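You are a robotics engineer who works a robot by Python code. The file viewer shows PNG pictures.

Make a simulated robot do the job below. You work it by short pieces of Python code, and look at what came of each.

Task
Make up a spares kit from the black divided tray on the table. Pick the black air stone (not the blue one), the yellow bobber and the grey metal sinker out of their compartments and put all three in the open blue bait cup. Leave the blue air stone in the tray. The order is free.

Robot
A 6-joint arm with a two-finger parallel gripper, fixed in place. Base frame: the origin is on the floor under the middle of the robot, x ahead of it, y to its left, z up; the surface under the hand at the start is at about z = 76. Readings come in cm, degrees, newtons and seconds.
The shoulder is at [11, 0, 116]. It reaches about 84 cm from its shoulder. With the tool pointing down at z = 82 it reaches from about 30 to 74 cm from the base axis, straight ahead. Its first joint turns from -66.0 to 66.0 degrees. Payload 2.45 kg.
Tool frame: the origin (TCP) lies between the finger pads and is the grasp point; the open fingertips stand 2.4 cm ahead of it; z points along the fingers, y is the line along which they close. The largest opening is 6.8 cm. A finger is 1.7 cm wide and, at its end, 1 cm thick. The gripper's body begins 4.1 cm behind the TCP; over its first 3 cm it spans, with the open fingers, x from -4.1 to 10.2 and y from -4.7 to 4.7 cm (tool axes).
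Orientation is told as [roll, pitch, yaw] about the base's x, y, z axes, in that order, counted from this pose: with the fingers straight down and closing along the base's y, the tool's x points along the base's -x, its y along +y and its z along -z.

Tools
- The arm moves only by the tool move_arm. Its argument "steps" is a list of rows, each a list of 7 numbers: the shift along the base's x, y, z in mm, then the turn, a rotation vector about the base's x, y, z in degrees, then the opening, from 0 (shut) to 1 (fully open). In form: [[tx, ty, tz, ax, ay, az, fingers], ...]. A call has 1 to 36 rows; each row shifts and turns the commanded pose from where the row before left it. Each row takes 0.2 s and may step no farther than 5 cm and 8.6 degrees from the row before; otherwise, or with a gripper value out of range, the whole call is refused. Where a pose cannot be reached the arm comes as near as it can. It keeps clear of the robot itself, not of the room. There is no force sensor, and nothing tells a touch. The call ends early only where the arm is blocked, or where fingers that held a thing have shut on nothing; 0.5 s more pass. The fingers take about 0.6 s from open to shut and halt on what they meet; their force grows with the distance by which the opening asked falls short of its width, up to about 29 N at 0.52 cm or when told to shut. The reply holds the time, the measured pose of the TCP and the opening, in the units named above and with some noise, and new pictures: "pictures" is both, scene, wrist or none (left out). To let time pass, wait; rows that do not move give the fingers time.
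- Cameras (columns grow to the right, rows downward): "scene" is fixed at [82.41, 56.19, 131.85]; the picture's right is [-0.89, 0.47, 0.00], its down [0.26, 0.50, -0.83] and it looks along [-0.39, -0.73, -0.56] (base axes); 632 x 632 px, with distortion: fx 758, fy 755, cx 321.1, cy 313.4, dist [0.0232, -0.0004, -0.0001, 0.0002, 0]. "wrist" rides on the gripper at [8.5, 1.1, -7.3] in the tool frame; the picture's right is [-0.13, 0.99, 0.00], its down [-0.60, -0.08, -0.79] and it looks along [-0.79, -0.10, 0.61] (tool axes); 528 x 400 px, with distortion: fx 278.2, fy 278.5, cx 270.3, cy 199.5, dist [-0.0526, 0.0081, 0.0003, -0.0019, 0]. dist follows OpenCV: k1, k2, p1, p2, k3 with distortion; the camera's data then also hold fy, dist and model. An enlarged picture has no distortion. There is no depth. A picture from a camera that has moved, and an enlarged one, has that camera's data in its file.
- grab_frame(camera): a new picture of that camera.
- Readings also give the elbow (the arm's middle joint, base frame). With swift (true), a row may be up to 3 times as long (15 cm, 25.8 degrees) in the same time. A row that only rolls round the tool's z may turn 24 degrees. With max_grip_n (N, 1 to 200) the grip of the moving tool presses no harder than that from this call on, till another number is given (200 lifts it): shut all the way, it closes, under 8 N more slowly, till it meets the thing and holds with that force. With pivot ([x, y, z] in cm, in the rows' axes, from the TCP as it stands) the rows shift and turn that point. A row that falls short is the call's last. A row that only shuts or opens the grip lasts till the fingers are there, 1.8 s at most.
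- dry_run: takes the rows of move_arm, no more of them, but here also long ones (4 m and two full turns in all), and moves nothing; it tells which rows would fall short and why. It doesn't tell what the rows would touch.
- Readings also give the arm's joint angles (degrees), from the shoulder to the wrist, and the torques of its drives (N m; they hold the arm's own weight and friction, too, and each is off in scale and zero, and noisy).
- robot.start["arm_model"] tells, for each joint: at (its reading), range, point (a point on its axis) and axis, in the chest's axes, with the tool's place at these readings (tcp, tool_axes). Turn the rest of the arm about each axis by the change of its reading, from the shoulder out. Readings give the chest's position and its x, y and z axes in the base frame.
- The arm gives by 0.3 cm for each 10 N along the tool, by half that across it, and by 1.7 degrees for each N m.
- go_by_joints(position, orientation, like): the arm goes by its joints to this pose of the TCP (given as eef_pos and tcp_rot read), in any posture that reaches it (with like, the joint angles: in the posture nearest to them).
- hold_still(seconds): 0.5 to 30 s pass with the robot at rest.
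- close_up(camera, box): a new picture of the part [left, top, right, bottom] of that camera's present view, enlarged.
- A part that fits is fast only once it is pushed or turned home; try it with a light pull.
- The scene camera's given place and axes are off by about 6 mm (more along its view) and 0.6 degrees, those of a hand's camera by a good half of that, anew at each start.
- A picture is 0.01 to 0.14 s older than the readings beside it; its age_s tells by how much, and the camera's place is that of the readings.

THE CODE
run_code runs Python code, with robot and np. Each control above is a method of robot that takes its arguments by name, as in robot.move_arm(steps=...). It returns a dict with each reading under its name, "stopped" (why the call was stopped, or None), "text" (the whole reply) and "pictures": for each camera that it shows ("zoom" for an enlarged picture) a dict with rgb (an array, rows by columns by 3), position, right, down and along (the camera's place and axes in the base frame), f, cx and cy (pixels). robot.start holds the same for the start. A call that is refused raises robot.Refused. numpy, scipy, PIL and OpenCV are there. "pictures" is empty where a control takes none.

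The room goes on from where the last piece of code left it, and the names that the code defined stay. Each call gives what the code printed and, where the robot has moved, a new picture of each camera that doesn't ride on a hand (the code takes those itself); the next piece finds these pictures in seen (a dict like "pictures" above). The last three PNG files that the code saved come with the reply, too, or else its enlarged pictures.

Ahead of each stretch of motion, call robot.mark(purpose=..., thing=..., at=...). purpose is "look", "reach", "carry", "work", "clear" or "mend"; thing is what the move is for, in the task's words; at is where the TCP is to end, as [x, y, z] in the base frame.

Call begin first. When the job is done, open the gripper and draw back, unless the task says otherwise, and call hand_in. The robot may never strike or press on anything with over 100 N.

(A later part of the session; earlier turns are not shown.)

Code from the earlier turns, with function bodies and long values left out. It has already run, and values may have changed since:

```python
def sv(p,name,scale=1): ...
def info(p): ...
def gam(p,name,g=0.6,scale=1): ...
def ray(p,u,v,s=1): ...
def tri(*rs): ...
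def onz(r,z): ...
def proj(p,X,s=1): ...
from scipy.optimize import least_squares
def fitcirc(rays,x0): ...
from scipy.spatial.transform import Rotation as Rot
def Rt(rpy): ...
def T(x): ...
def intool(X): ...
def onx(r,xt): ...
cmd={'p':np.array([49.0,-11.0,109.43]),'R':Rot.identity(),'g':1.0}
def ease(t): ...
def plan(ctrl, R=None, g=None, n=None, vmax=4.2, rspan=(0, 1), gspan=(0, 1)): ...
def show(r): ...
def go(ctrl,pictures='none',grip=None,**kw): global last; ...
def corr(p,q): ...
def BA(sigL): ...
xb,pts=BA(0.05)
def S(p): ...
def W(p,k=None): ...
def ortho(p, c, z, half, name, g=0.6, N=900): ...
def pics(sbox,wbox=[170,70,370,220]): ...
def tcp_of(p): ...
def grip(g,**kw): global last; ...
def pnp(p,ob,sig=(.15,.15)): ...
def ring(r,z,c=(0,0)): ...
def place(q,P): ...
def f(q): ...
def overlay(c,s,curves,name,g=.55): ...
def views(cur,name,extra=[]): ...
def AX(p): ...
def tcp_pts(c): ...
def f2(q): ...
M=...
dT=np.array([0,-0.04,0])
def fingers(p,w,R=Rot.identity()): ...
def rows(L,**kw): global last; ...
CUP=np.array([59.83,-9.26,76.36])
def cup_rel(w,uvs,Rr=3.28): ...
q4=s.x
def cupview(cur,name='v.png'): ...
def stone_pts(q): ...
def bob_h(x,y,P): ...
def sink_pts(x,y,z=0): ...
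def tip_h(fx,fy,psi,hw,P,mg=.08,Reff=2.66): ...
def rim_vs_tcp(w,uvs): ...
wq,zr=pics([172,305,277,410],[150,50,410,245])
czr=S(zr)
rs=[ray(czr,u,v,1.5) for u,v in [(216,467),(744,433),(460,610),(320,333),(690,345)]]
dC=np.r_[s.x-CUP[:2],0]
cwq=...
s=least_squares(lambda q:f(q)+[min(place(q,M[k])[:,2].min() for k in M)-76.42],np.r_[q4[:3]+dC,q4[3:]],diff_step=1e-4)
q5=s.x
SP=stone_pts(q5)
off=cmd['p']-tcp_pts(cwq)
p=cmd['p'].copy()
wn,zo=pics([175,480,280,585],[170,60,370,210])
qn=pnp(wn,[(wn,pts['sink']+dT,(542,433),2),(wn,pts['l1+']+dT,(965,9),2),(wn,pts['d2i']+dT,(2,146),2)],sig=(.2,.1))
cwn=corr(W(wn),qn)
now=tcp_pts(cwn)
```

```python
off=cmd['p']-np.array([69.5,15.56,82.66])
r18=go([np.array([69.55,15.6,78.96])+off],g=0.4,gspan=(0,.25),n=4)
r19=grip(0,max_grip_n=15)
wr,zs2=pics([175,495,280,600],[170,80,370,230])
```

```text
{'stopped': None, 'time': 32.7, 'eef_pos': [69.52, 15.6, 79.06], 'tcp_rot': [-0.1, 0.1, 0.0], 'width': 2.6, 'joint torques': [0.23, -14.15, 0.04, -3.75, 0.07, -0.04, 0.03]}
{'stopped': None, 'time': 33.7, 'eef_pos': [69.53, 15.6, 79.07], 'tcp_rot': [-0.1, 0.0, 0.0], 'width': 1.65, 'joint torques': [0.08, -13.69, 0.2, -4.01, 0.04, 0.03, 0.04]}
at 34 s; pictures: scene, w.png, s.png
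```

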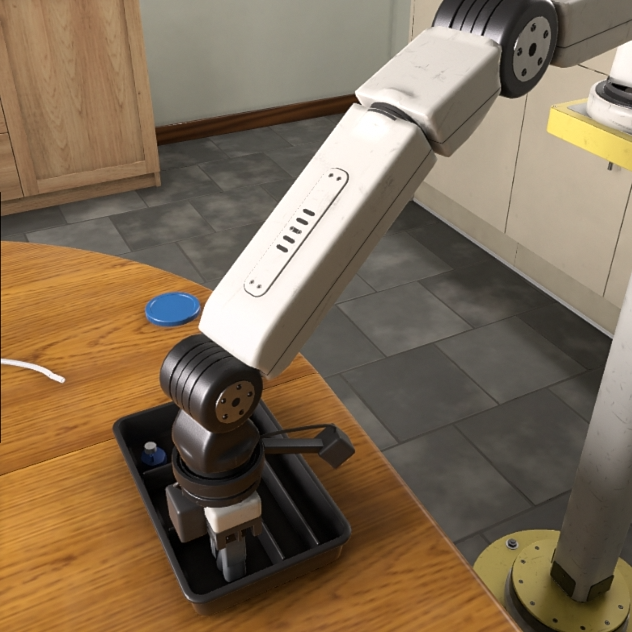

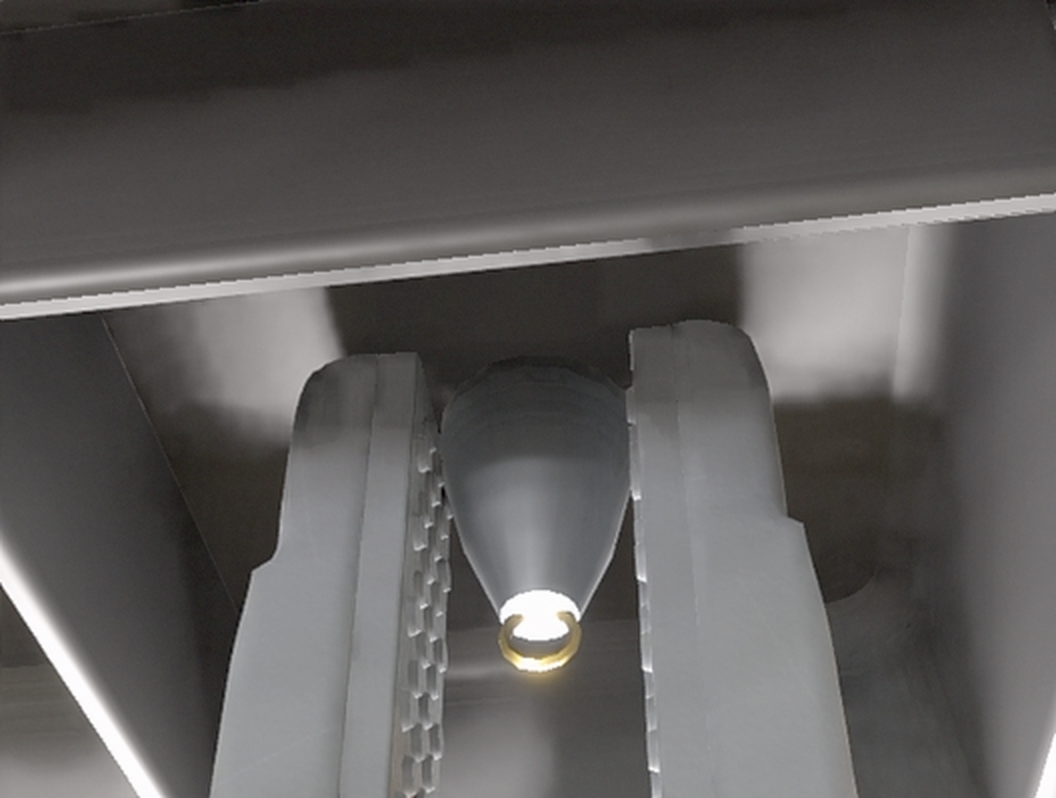

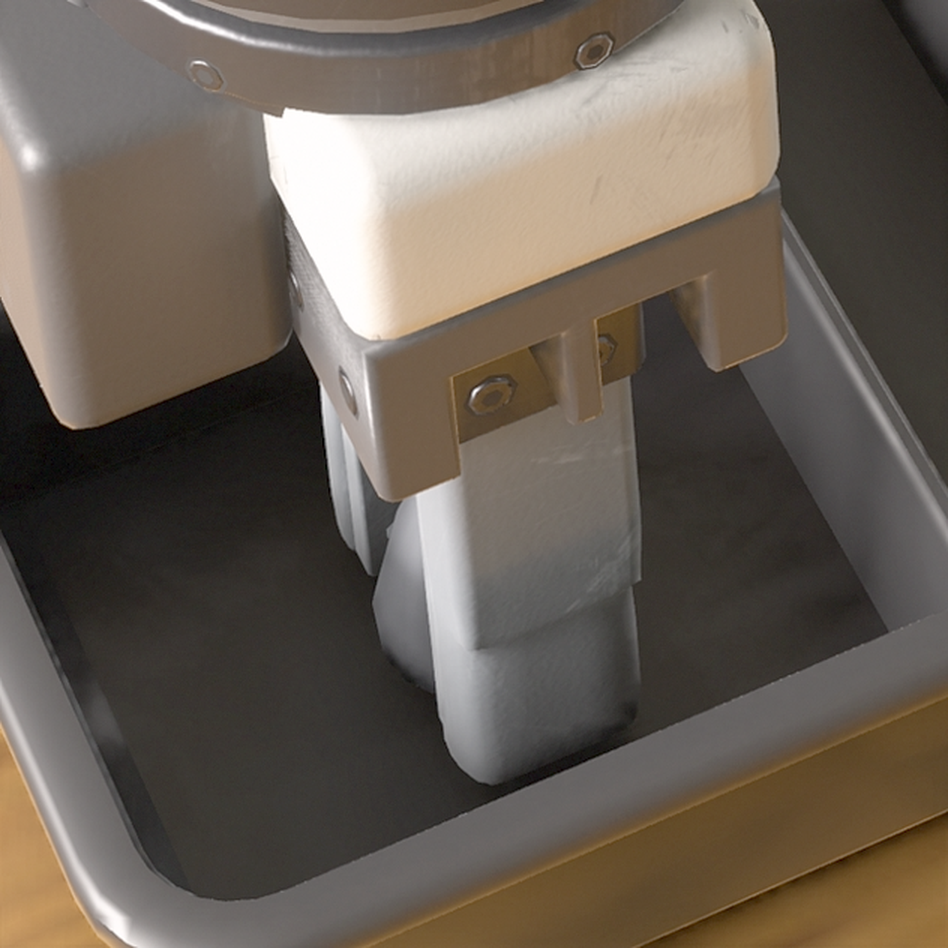

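```python
def u(a): return np.array([np.cos(np.radians(a)),np.sin(np.radians(a))])
def pockets(P,sx,sy):
    A=np.concatenate([P,sink_pts(sx,sy)])
    return [tuple(round(float(v),2) for v in min((bob_h(*(rw-1.27)*u(a),A),a) for a in range(-130,80,5))) for rw in (2.75,3.0)]
print('Q',pockets(SP,*1.75*u(-55)))
print('P',pockets(SP,*1.2*u(15)))
for sh in [(-.3,0),(-.45,0),(-.45,-.15)]:
    for a in (15,30,-20,-35):
        P=SP+[*sh,0]; print('P nudge',sh,a,pockets(P,*1.15*u(a)),'stoneR',np.hypot(P[:,0],P[:,1]).max().round(2),'tip h',round(tip_h(*.9*u(a),a,.83,P,0,2.7),2))
def fclear(f,psi,hw,P):
    a=(P[:,:2]-f)@u(psi); b=np.abs((P[:,:2]-f)@u(psi+90))
    return np.maximum(np.abs(a)-.85,np.abs(b-hw-.5)-.5).min(), max(np.linalg.norm(f+i*.85*u(psi)+j*(hw+1)*u(psi+90)) for i in(-1,1) for j in(-1,1))
for a in range(-10,46,5):
    print(a,np.round(fclear(1.1*u(a),a,.83,SP),2),round(np.linalg.norm(SP[:,:2]-1.35*u(a),axis=1).min()-.88,2))
```

```text
Q [(2.44, 10.0), (1.58, 20.0)]
P [(2.25, -85.0), (2.03, -85.0)]
P nudge (-0.3, 0) 15 [(2.24, -90.0), (1.86, -65.0)] stoneR 2.61 tip h 0
P nudge (-0.3, 0) 30 [(2.2, -55.0), (1.72, -55.0)] stoneR 2.61 tip h 1.79
P nudge (-0.3, 0) -20 [(2.3, -105.0), (1.8, 60.0)] stoneR 2.61 tip h 1.08
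P nudge (-0.3, 0) -35 [(2.15, 55.0), (1.27, 55.0)] stoneR 2.61 tip h 1.19
P nudge (-0.45, 0) 15 [(2.19, -70.0), (1.75, -70.0)] stoneR 2.74 tip h 0
P nudge (-0.45, 0) 30 [(2.08, -60.0), (1.44, -55.0)] stoneR 2.74 tip h 1.53
P nudge (-0.45, 0) -20 [(2.18, 65.0), (1.45, 65.0)] stoneR 2.74 tip h 1.08
P nudge (-0.45, 0) -35 [(1.9, 60.0), (1.27, 55.0)] stoneR 2.74 tip h 1.16
P nudge (-0.45, -0.15) 15 [(2.32, -70.0), (1.91, -65.0)] stoneR 2.68 tip h 0
P nudge (-0.45, -0.15) 30 [(2.19, -55.0), (1.7, -55.0)] stoneR 2.68 tip h 0
P nudge (-0.45, -0.15) -20 [(2.07, 70.0), (1.27, 70.0)] stoneR 2.68 tip h 1.22
P nudge (-0.45, -0.15) -35 [(1.64, 60.0), (1.27, 55.0)] stoneR 2.68 tip h 1.34
-10 [-0.07  2.67] -0.12
-5 [-0.01  2.67] -0.09
0 [-0.02  2.67] -0.07
5 [0.03 2.67] -0.05
10 [0.   2.67] -0.05
15 [-0.03  2.67] -0.05
20 [-0.05  2.67] -0.07
25 [-0.1   2.67] -0.08
30 [-0.13  2.67] -0.1
35 [-0.14  2.67] -0.11
40 [-0.19  2.67] -0.12
45 [-0.24  2.67] -0.14
at 34 s; pictures: none, as the robot has not moved
```

```python
tgt=np.r_[CUP[:2]+1.1*u(5),82.2]
robot.mark(purpose='carry',thing='grey metal sinker',at=[60.5,-9.0,79.05])
p=cmd['p'].copy(); off=np.array([-0.12,-0.05,-0.02])
r20=go([[p[0],p[1],82],[p[0],p[1],85],np.r_[tgt[:2],85]+off,tgt+off],R=Rot.from_euler('z',5,degrees=True),rspan=(.3,.8),n=18)
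ws,zt=pics([172,305,277,410],[150,40,410,235])
```

```text
{'stopped': None, 'time': 37.7, 'eef_pos': [60.84, -9.2, 82.29], 'tcp_rot': [0.0, 0.1, 4.8], 'width': 1.65, 'joint torques': [0.02, -11.93, 0.2, -2.8, 0.03, -0.05, 0.05]}
at 38 s; pictures: scene, w.png, s.png
```

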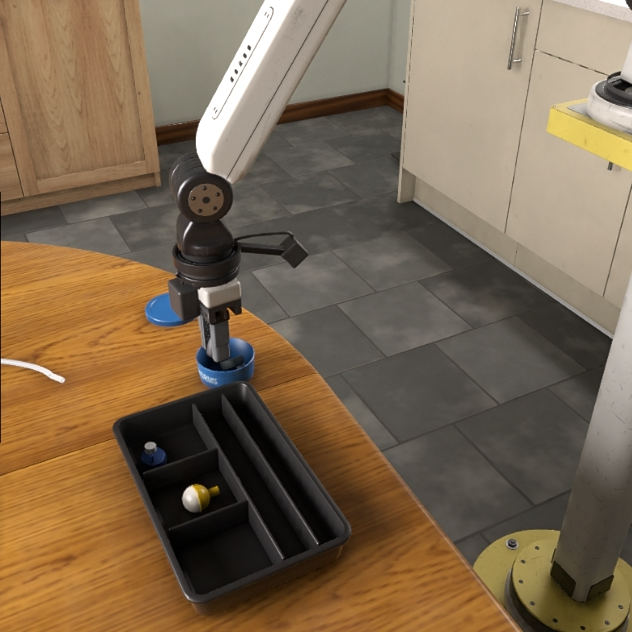

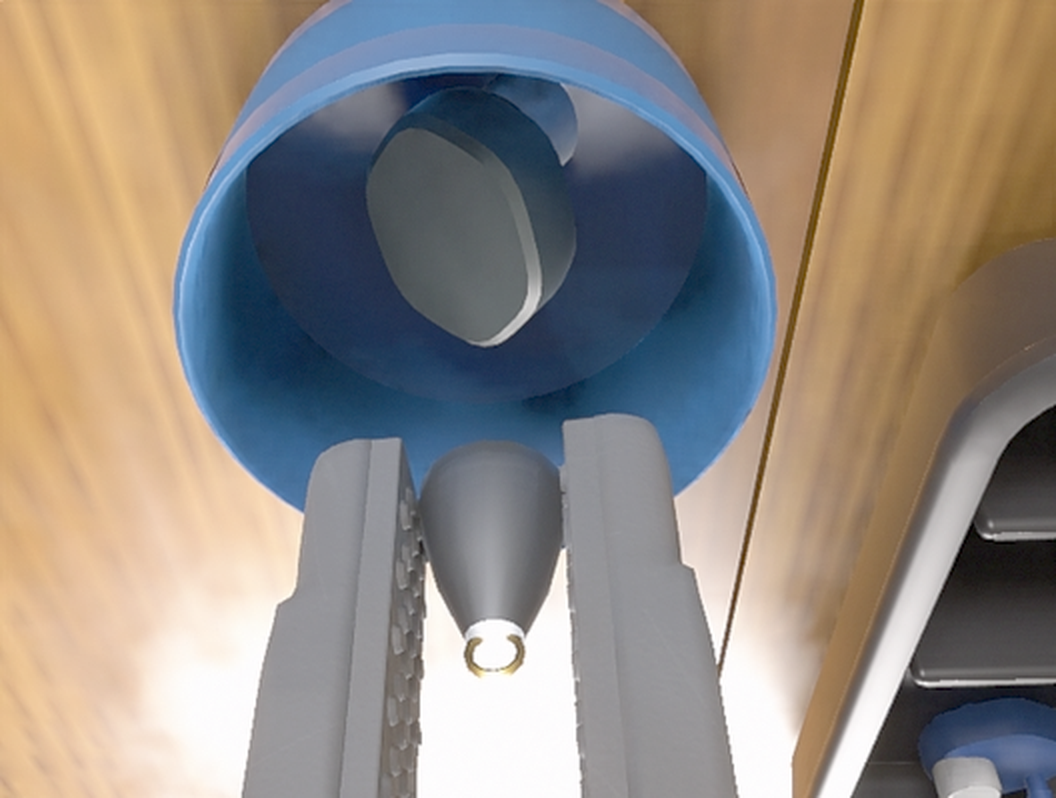

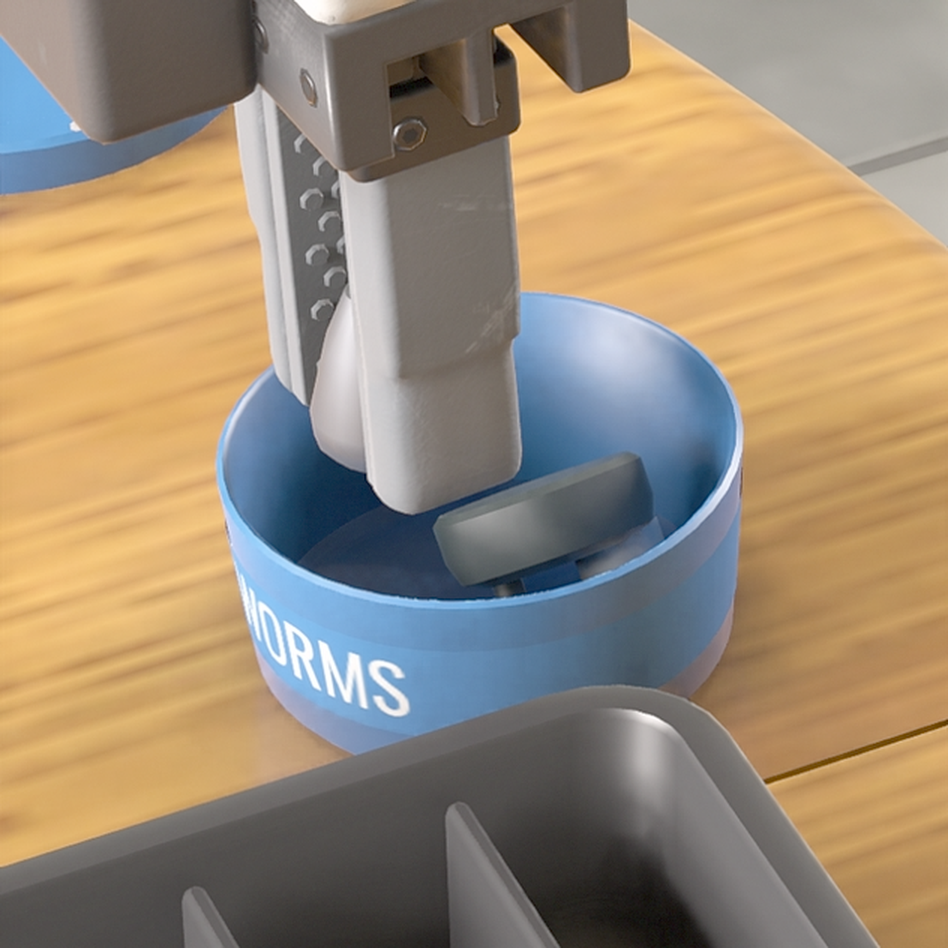

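```python
cws=cup_rel(ws,[(173,310),(200,415),(290,505),(777,305),(755,405),(685,488),(480,53),(350,80),(610,80)])
now=tcp_pts(cws); print(now-CUP, onz(ray(S(zt),306,407,1.5),now[2]-2.38)-cmd['R'].apply([.83,-.83,0])-CUP)
# the stone's visible rim, put on its fitted plane
n_=Rot.from_rotvec(q5[3:]).apply([0,0,1]); 
for uv,h in [((366,195),.05),((380,255),.03),((405,298),.03),((445,327),.03),((483,347),.08),((505,342),.11),((539,303),.11),((565,275),.9),((577,235),.92)]:
    o,d=ray(cws,*uv,2); X=o+d*((q5[:3]+h*n_-o)@n_)/(d@n_); print(uv,X-CUP,'in hand axes',cmd['R'].inv().apply(X-now)[:2])
```

```text
rim fit [59.81 -9.24 79.01] 0.03666933020089802 tcp [60.96 -9.11 82.28] expected [60.96 -9.15 82.2 ]
[1.09 0.14 5.92] [1.08 0.04 3.54]
(366, 195) [-0.89 -1.24  0.73] in hand axes [-2.09 -1.2 ]
(380, 255) [-0.15 -1.16  0.8 ] in hand axes [-1.35 -1.19]
(405, 298) [ 0.31 -0.89  1.03] in hand axes [-0.87 -0.96]
(445, 327) [ 0.44 -0.4   1.46] in hand axes [-0.7  -0.48]
(483, 347) [0.5  0.06 1.81] in hand axes [-0.6  -0.03]
(505, 342) [0.28 0.33 2.01] in hand axes [-0.79  0.26]
(539, 303) [-0.49  0.72  2.39] in hand axes [-1.52  0.72]
(565, 275) [-0.31  1.04  1.61] in hand axes [-1.32  1.02]
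(577, 235) [-0.87  1.16  1.71] in hand axes [-1.87  1.19]
at 38 s; pictures: none, as the robot has not moved
```

```python
off=cmd['p']-(CUP+[1.09,0.1,5.9])
r21=go([CUP+[1.21,0.13,5.0]+off,CUP+[1.21,0.13,4.0]+off,CUP+[1.16,0.13,3.2]+off],R=Rot.from_euler('z',8,degrees=True),rspan=(0,.5),n=5)
wt,zu=pics([172,305,277,410],[150,70,410,265])
```

```text
{'stopped': None, 'time': 39.0, 'eef_pos': [60.96, -9.2, 79.43], 'tcp_rot': [-0.1, 0.1, 7.7], 'width': 1.65, 'joint torques': [0.35, -12.33, 0.12, -2.87, 0.04, -0.05, -0.01]}
at 39 s; pictures: scene, w.png, s.png
```

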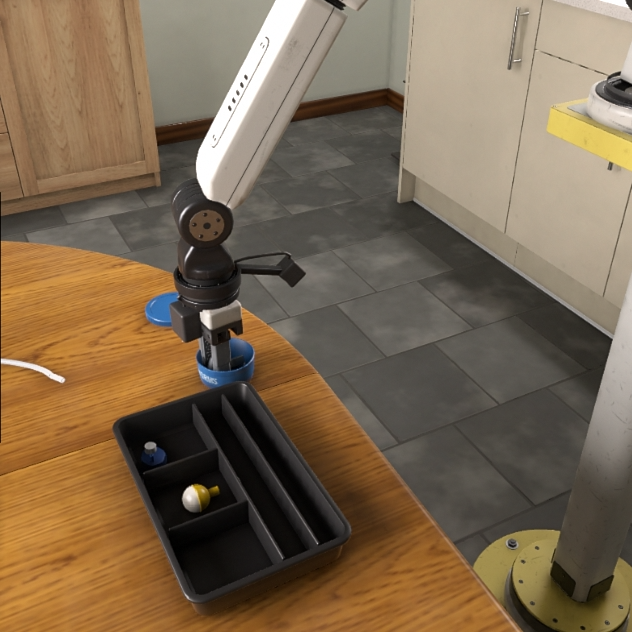

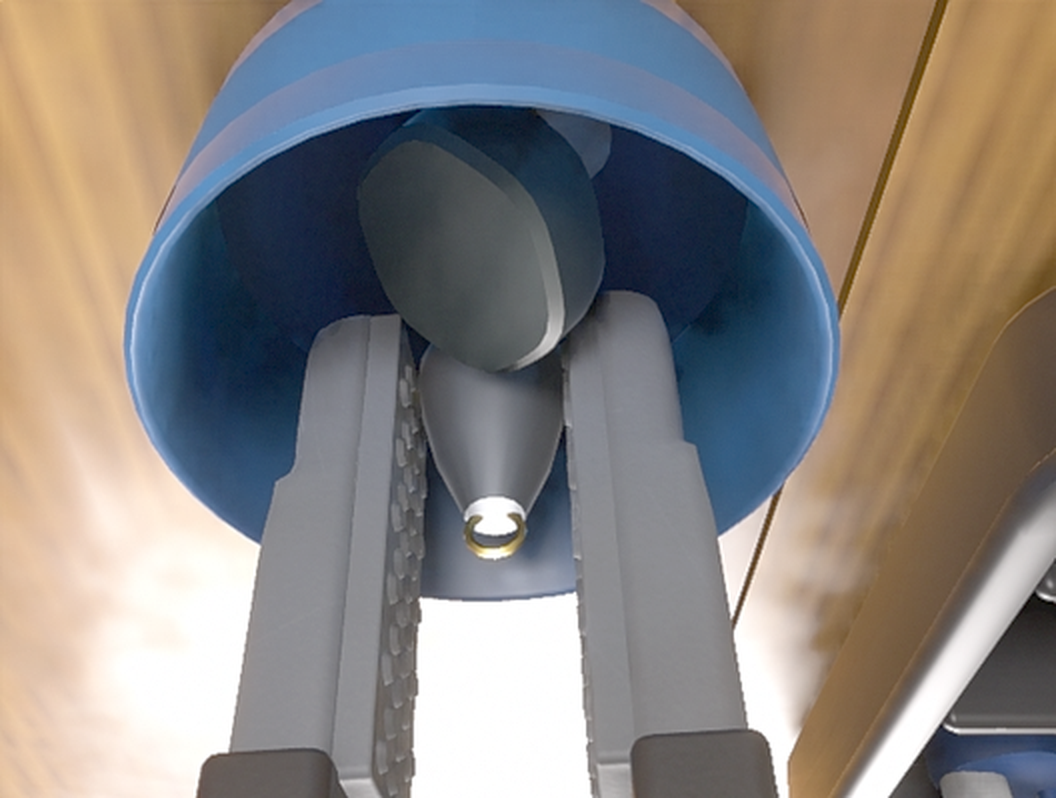

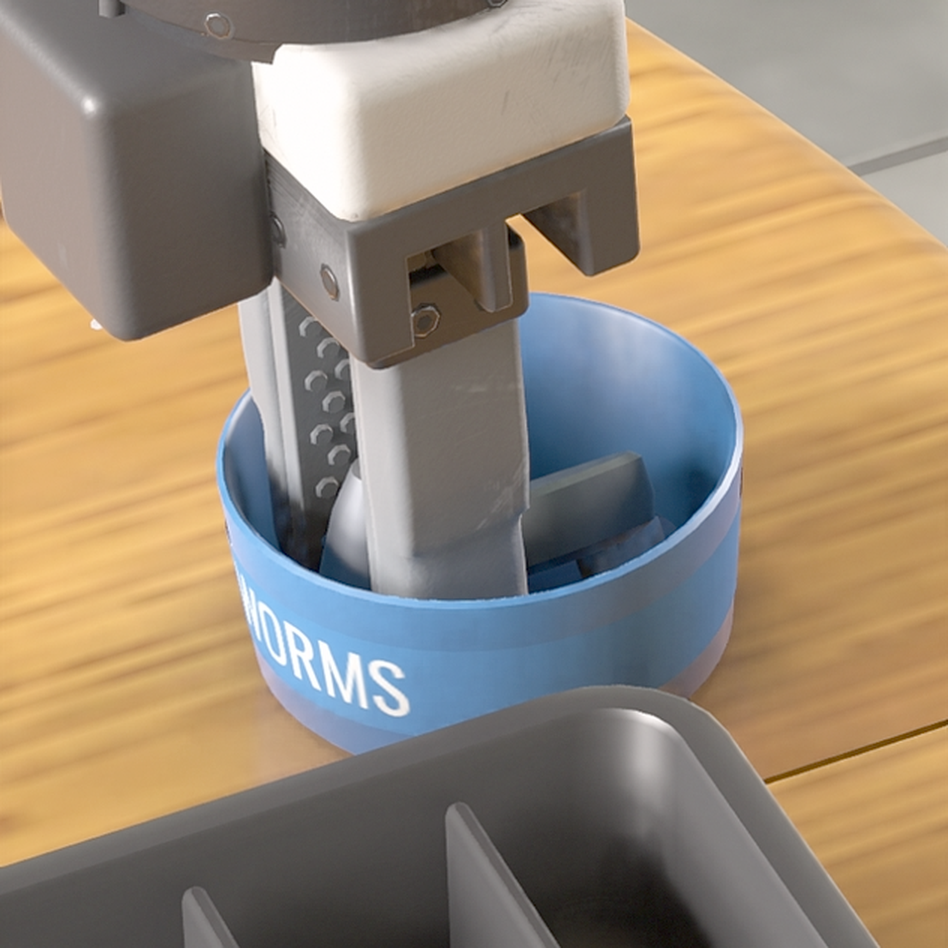

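```python
r22=go([CUP+[0.6,0.25,2.72]+off],R=Rot.from_euler('z',12,degrees=True),n=4)
wu,zv=pics([172,305,277,410],[150,70,410,265])
```

```text
{'stopped': None, 'time': 40.1, 'eef_pos': [60.4, -9.14, 78.99], 'tcp_rot': [-0.1, 0.0, 11.9], 'width': 1.65, 'joint torques': [-0.36, -11.69, 0.14, -2.05, -0.01, 0.07, 0.02]}
at 40 s; pictures: scene, w.png, s.png
```

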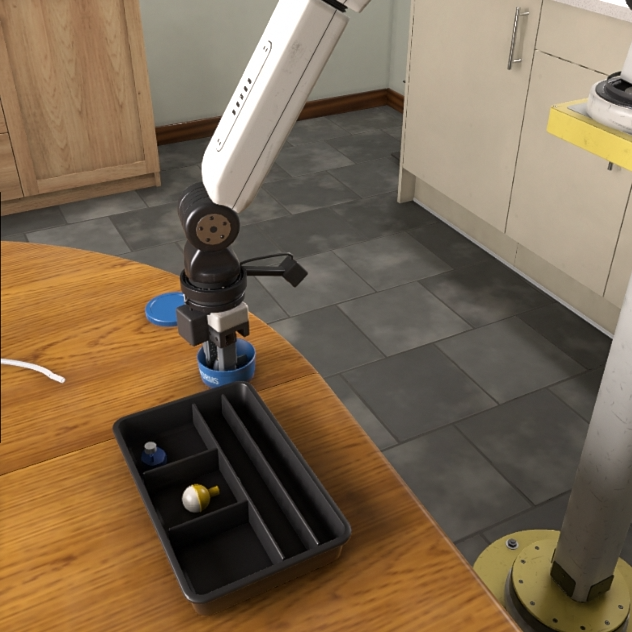

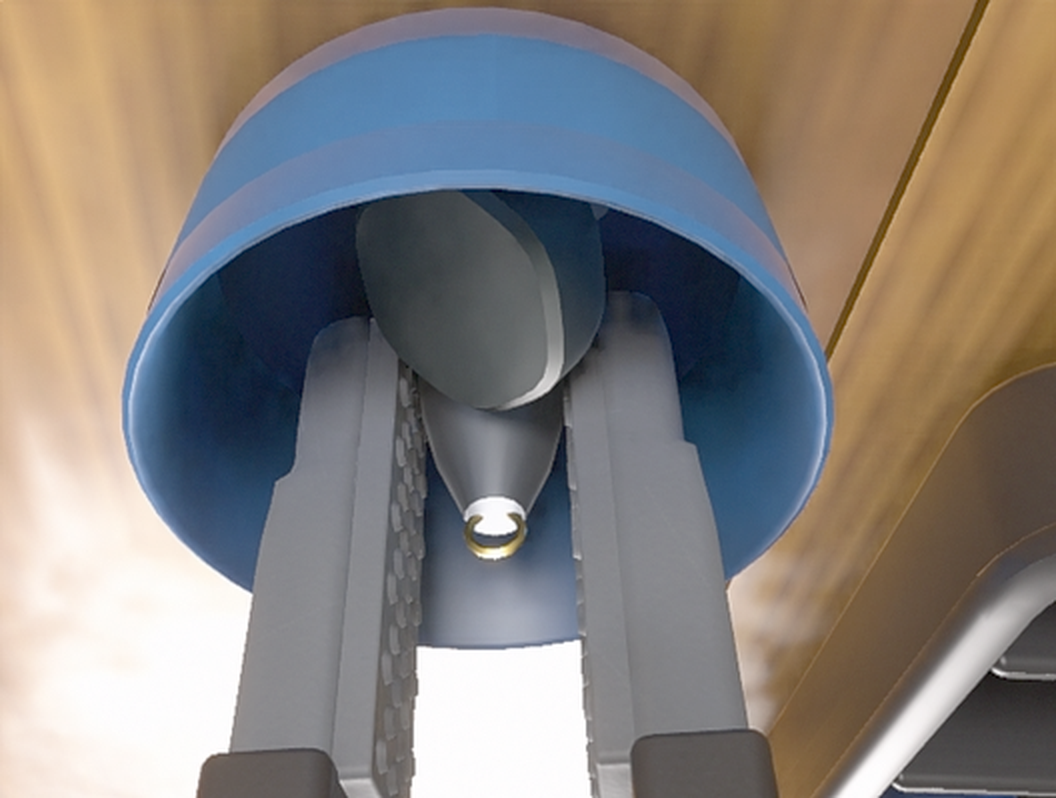

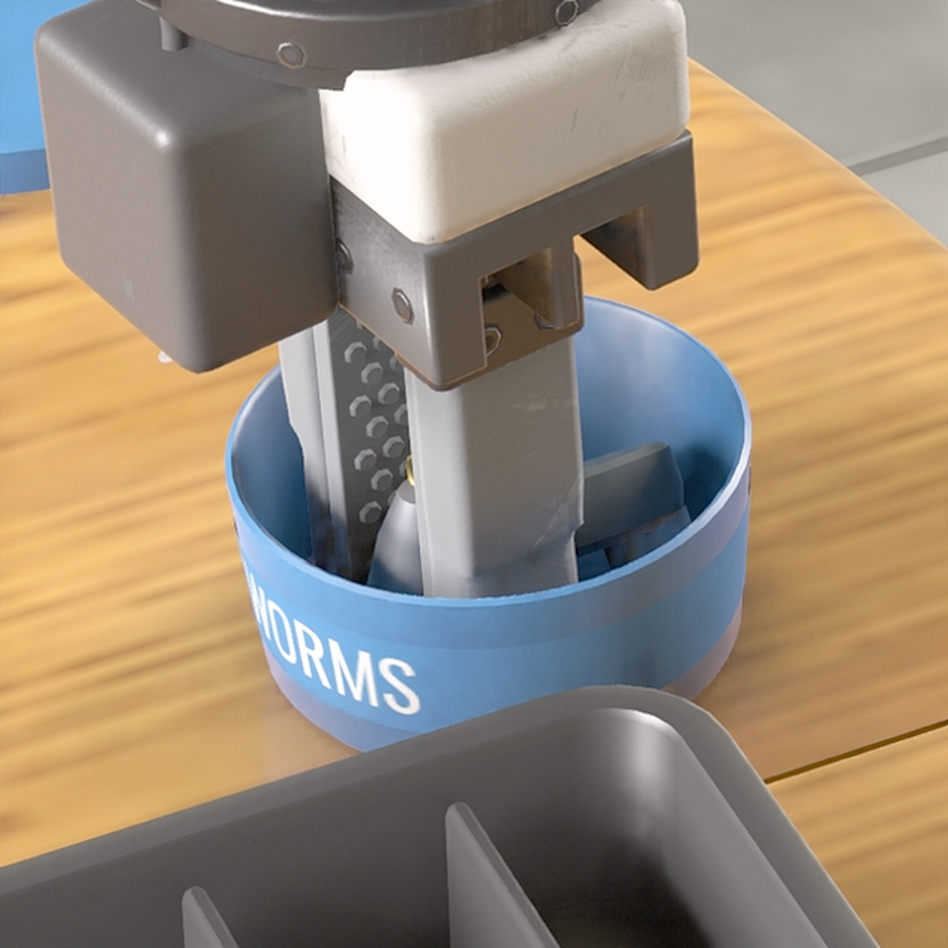

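```python
robot.mark(purpose='clear',thing='grey metal sinker',at=[float(v) for v in cmd['p']+[0,0,3.4]])
r23=grip(0.292)
r24=go([cmd['p']+[0.1,-0.03,1.0],cmd['p']+[0.1,-0.03,3.4]],n=5)
wv,zw=pics([172,305,277,410],[150,40,410,235])
```

```text
{'stopped': None, 'time': 40.8, 'eef_pos': [60.4, -9.04, 78.94], 'tcp_rot': [-0.1, 0.0, 11.9], 'width': 2.02, 'joint torques': [0.26, -11.84, 0.17, -2.85, 0.03, 0.05, 0.05]}
{'stopped': None, 'time': 42.1, 'eef_pos': [60.5, -9.17, 82.19], 'tcp_rot': [-0.1, 0.0, 11.9], 'width': 2.02, 'joint torques': [0.16, -11.39, 0.17, -3.1, 0.04, 0.1, 0.02]}
at 42 s; pictures: scene, w.png, s.png
```

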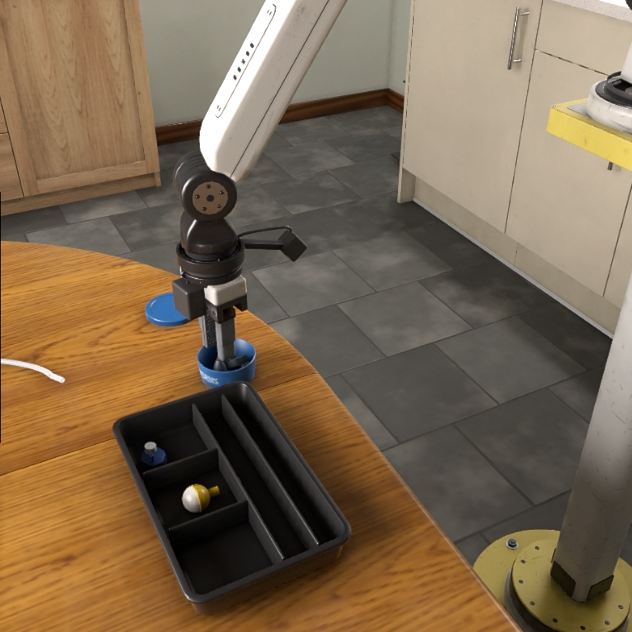

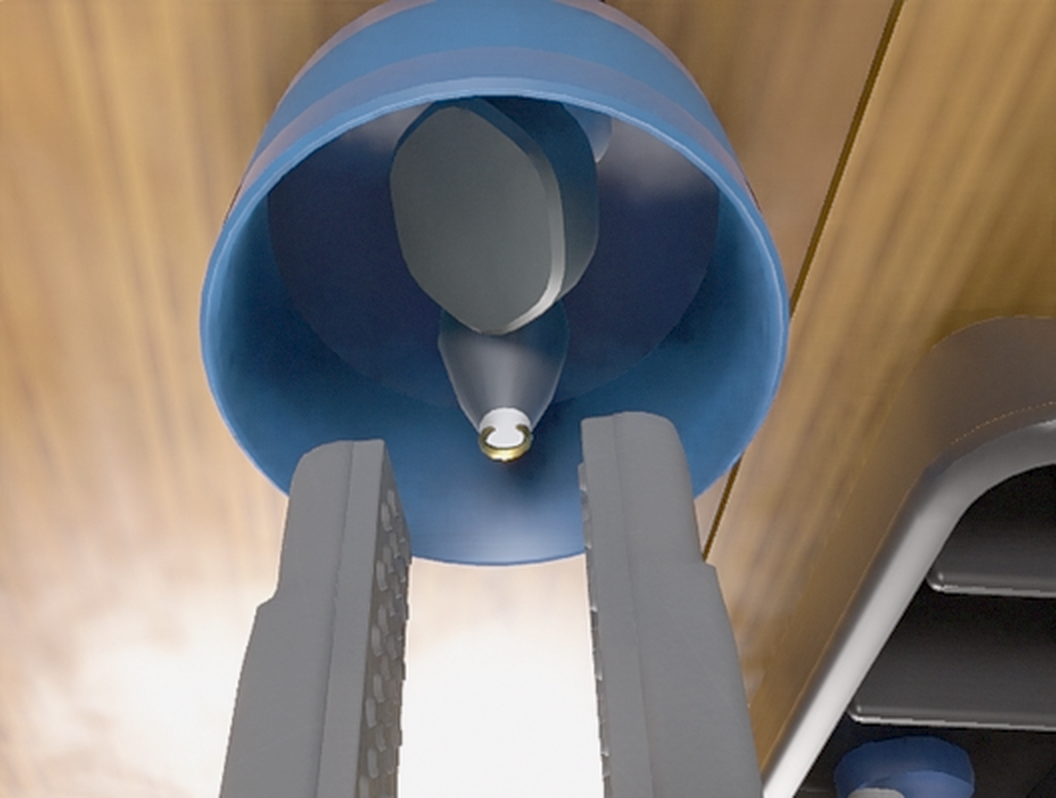

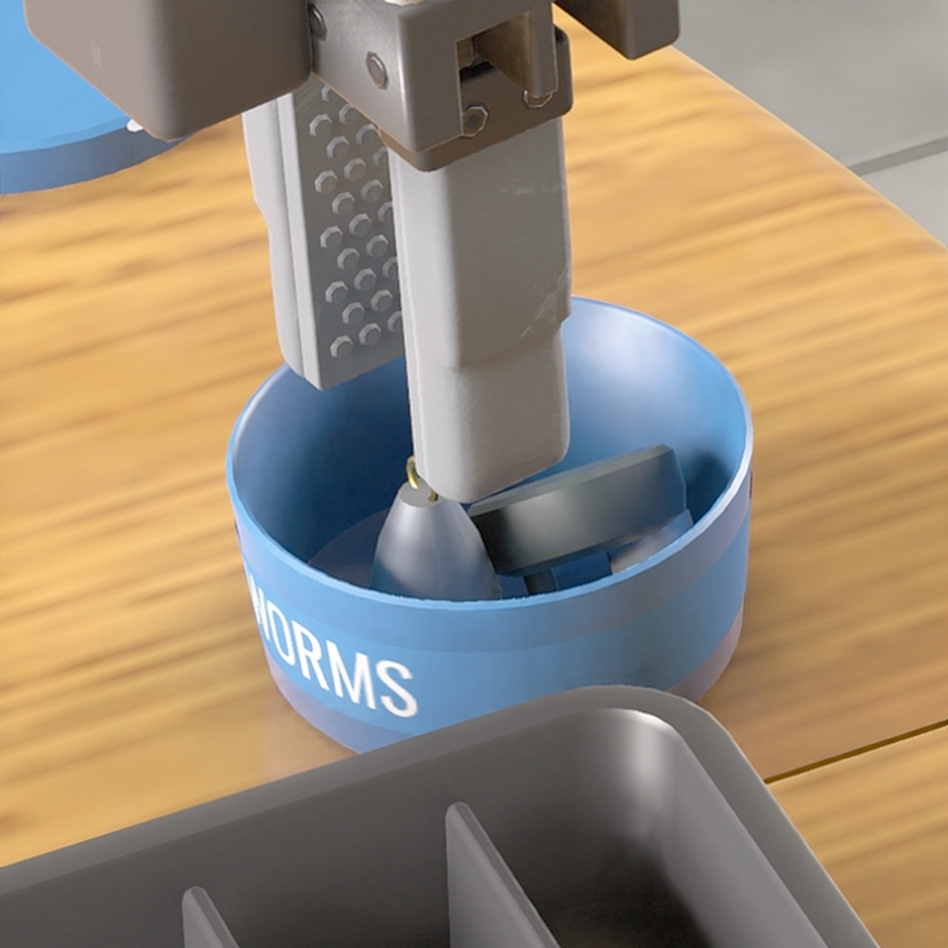

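```python
czw=S(zw)
rs=[ray(czw,u_,v,1.5) for u_,v in [(225,467),(754,432),(470,610),(270,373),(700,345)]]
s=least_squares(lambda q:[np.hypot(*(onz(r,79.08)[:2]-q))-3.28 for r in rs],[59.8,-9.3]); print('cup',s.x,s.fun); CUP[:2]=s.x
cwv=cup_rel(wv,[(200,330),(225,425),(280,488),(789,320),(765,415),(705,488),(500,565),(495,77),(370,103),(620,100)])
off=cmd['p']-tcp_pts(cwv); print('off',off)
ed=[(cwv,2,'base',[(391,185),(405,135),(445,106),(490,122),(530,160),(550,220),(548,290),(495,333),(450,312),(410,275),(396,230)]),(cwv,2,'bot',[(485,100),(530,135),(557,180),(565,240),(557,298)]),(cwv,2,'top',[(570,112),(592,155),(598,210),(590,255)]),
(czw,1.5,'bot',[(468,518),(520,498),(670,451),(600,475)]),(czw,1.5,'top',[(500,575),(570,557),(630,535),(686,508)])]
s=least_squares(lambda q:f(q)+[min(place(q,M[k])[:,2].min() for k in M)-76.42],np.r_[q5[:3]+[-.4,0,0],q5[3:]],diff_step=1e-4); q6=s.x; print(s.cost,q6-np.r_[CUP,0,0,0]); SP=stone_pts(q6); print(SP.min(0),SP.max(0),np.hypot(SP[:,0],SP[:,1]).max())
sk,e=tri(ray(czw,421,494,1.5),ray(cwv,506,428,2)); sk=sk-CUP; print('sinker',sk,e)
A=np.concatenate([SP,sink_pts(*sk[:2])])
for rw in (2.7,2.85,3.05): print(rw,[(a,round(float(bob_h(*(rw-1.27)*u(a),A)),2)) for a in range(-110,-39,10)])
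cupview([place(q6,M[k]) for k in M]+[sink_pts(*sk[:2])+CUP])
zb2=robot.close_up(camera='scene',box=[155,445,260,550])['pictures']['zoom']; gam(zb2,'z3.png',0.6)
```

```text
cup [59.76 -9.2 ] [0.01 0.04 0.02 0.04 0.01]
rim fit [59.8  -9.22 78.98] 0.030376687145695414 tcp [60.57 -9.15 82.44] expected [60.57 -9.03 82.48]
off [-0.12  0.06 -0.04]
0.036931792420224936 [-1.11 -0.37  1.6  -2.12 -1.33 -0.47]
[-2.49 -1.23  0.05] [0.28 1.37 2.31] 2.576348973345526
sinker [1.02 0.24 2.48] [0.0, 0.0]
2.7 [(-110, 2.42), (-100, 2.37), (-90, 2.34), (-80, 2.36), (-70, 2.5), (-60, 2.93), (-50, 3.46), (-40, 3.73)]
2.85 [(-110, 2.31), (-100, 2.25), (-90, 2.22), (-80, 2.22), (-70, 2.2), (-60, 2.62), (-50, 3.11), (-40, 3.58)]
3.05 [(-110, 2.15), (-100, 2.08), (-90, 2.05), (-80, 2.01), (-70, 1.93), (-60, 2.2), (-50, 2.67), (-40, 3.23)]
at 42 s; pictures: v.png, z3.png
```

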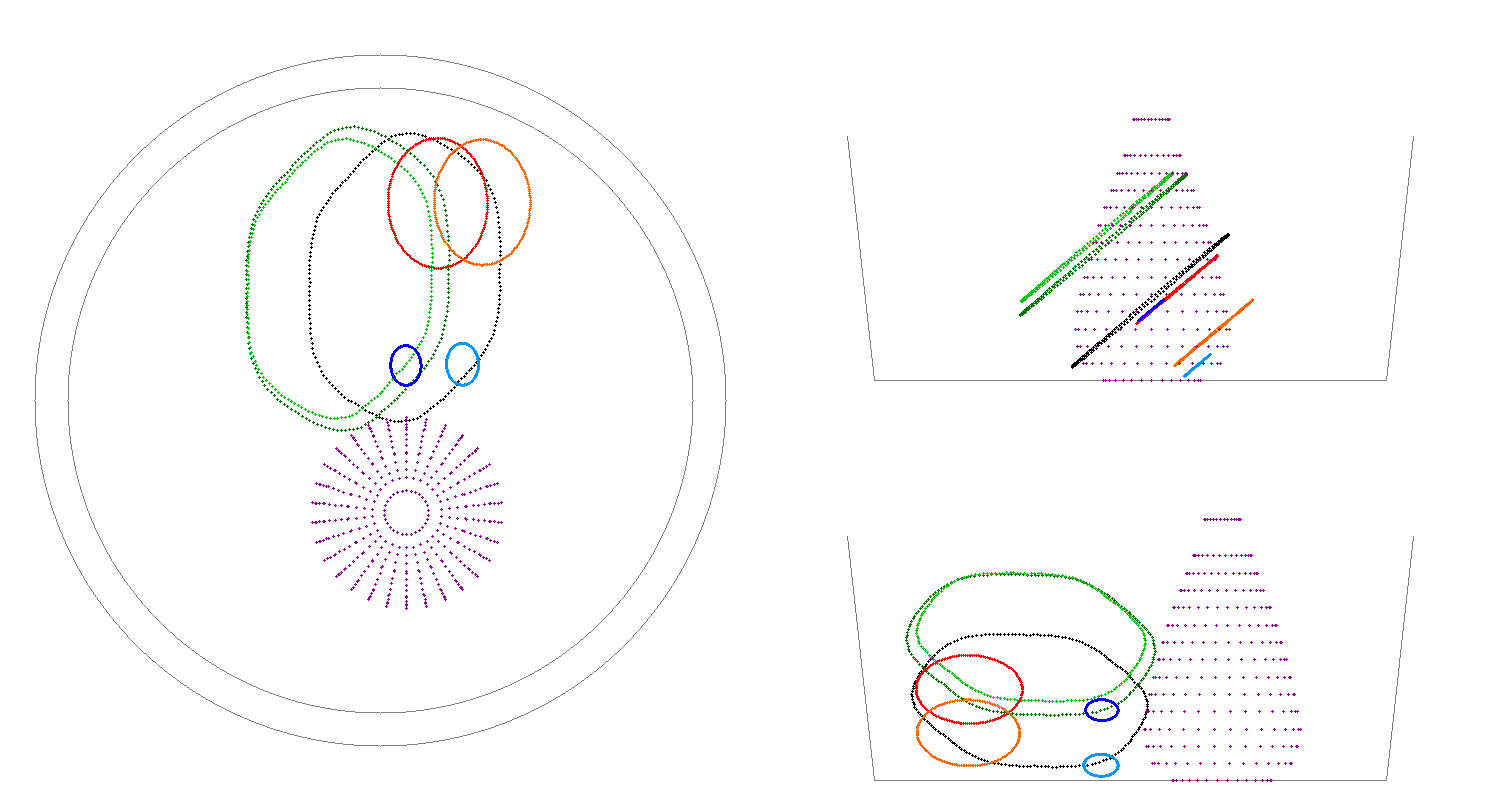

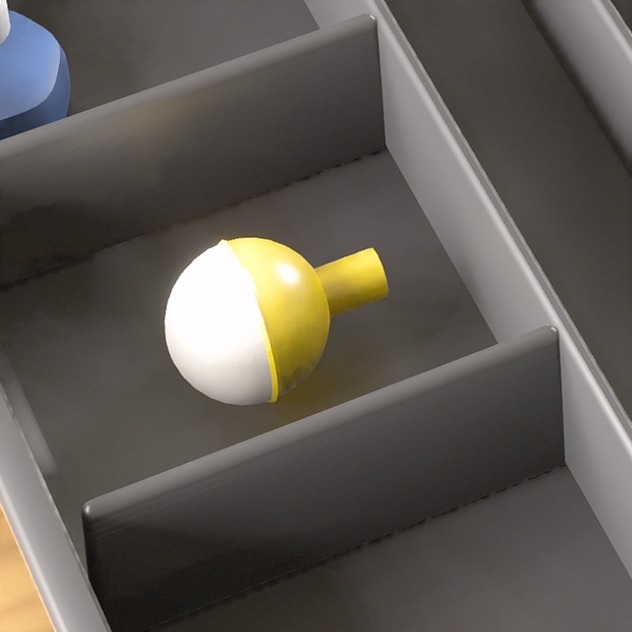

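```python
off=np.array([-0.1,0.02,0.03])
B=pts['bob']+dT
robot.mark(purpose='reach',thing='yellow bobber',at=[69.8,8.2,79.45])
p=cmd['p'].copy()
r25=go([[p[0],p[1],85.5],np.r_[B[:2],86]+off,np.r_[B[:2],82.8]+off],R=Rot.identity(),rspan=(.2,.8),g=0.55,gspan=(.3,.4),n=10)
wx,zx=pics([150,425,255,530],[170,60,370,210])
```

```text
{'stopped': None, 'time': 44.5, 'eef_pos': [69.83, 8.23, 82.67], 'tcp_rot': [0.0, -0.1, -0.3], 'width': 3.71, 'joint torques': [0.43, -13.28, 0.04, -3.69, 0.12, -0.06, -0.02]}
at 45 s; pictures: scene, w.png, s.png
```

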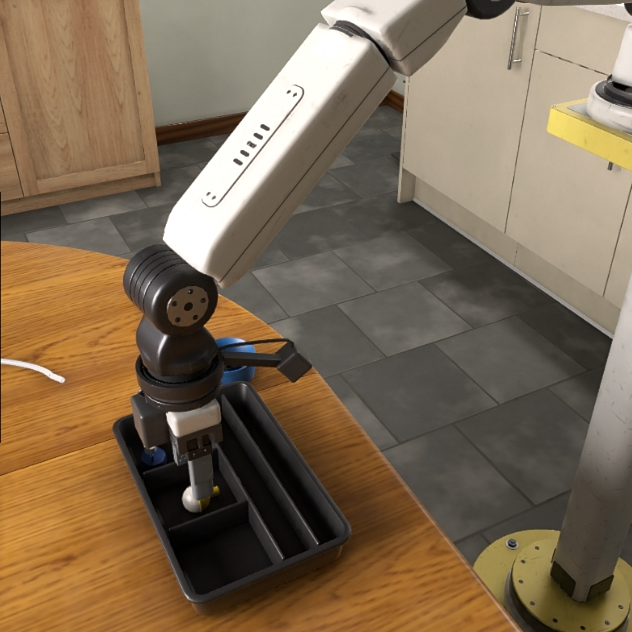

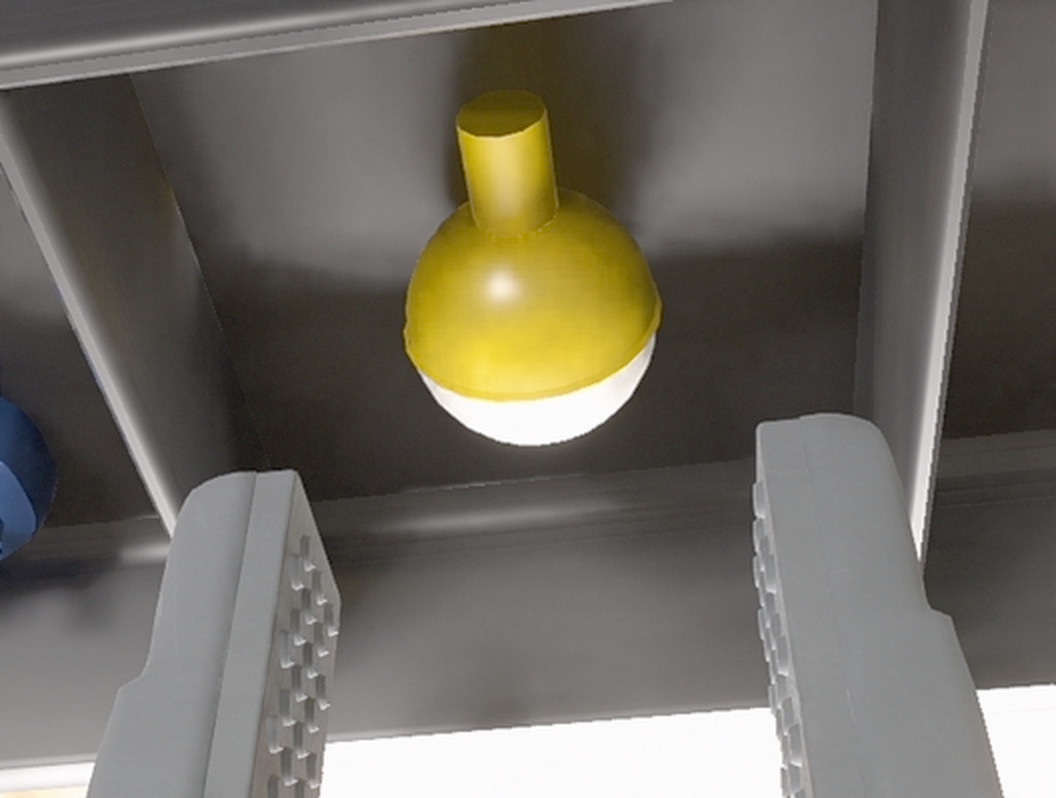

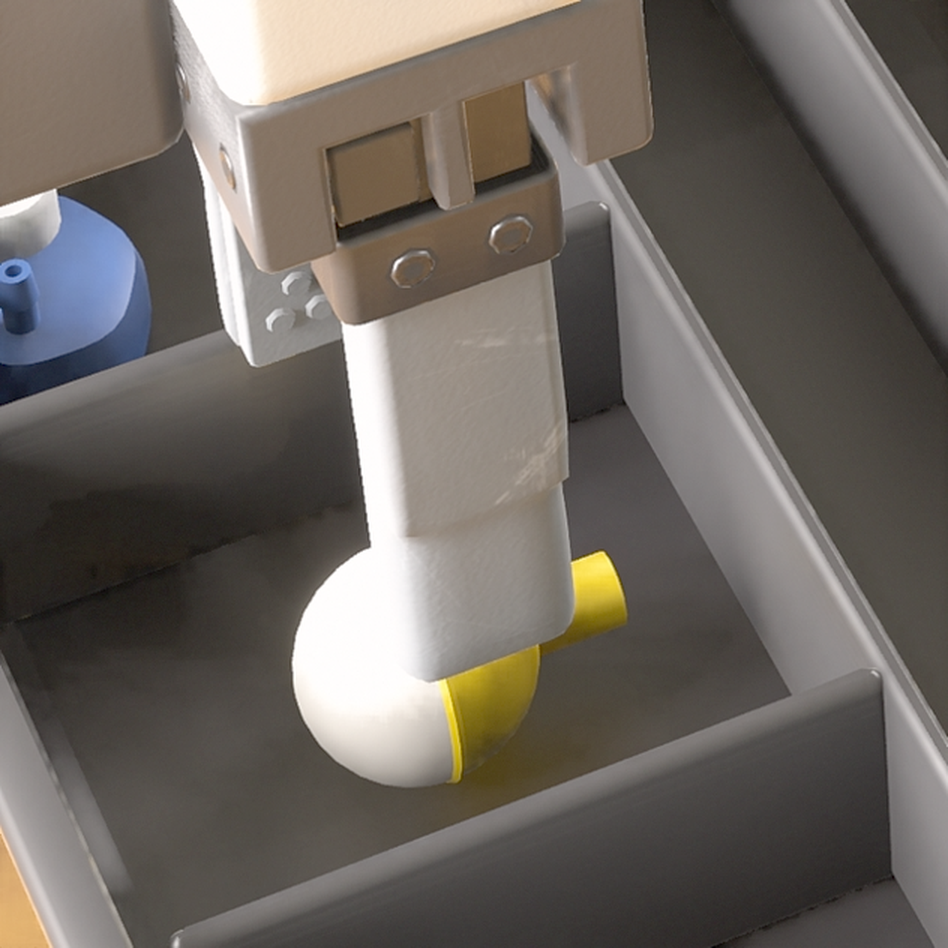

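```python
qx=pnp(wx,[(wx,B,(532,317),2),(wx,pts['bobtip']+dT,(501,113),2)],sig=(.15,.1)); cwx=corr(W(wx),qx)
X,e=tri(ray(S(zx),253,368,1.5),ray(cwx,341,597,2)); now=(X-[.83,-1.9,-2.38]+tcp_pts(cwx))/2; print(X,e,tcp_pts(cwx),now)
assert np.abs(now-np.r_[B[:2],82.8]).max()<0.3
off=cmd['p']-now
r26=go([np.r_[B[:2],79.4]+off],n=4)
r27=grip(0,max_grip_n=12)
wy,zy=pics([150,440,255,545],[170,70,370,220])
```

```text
pnp [ 0.03  0.09 -0.03 -0.01  0.01 -0.  ] 0.8054354365305041
[70.59  6.27 80.44] [0.01, 0.01] [69.82  8.2  82.82] [69.79  8.19 82.82]
{'stopped': None, 'time': 45.6, 'eef_pos': [69.8, 8.05, 79.3], 'tcp_rot': [0.1, -0.1, -0.3], 'width': 3.71, 'joint torques': [0.2, -13.5, 0.01, -3.87, 0.06, -0.01, 0.04]}
{'stopped': None, 'time': 46.8, 'eef_pos': [69.81, 8.05, 79.32], 'tcp_rot': [0.1, -0.1, -0.2], 'width': 2.37, 'joint torques': [0.2, -13.39, 0.11, -3.92, 0.05, 0.03, 0.05]}
at 47 s; pictures: scene, w.png, s.png
```

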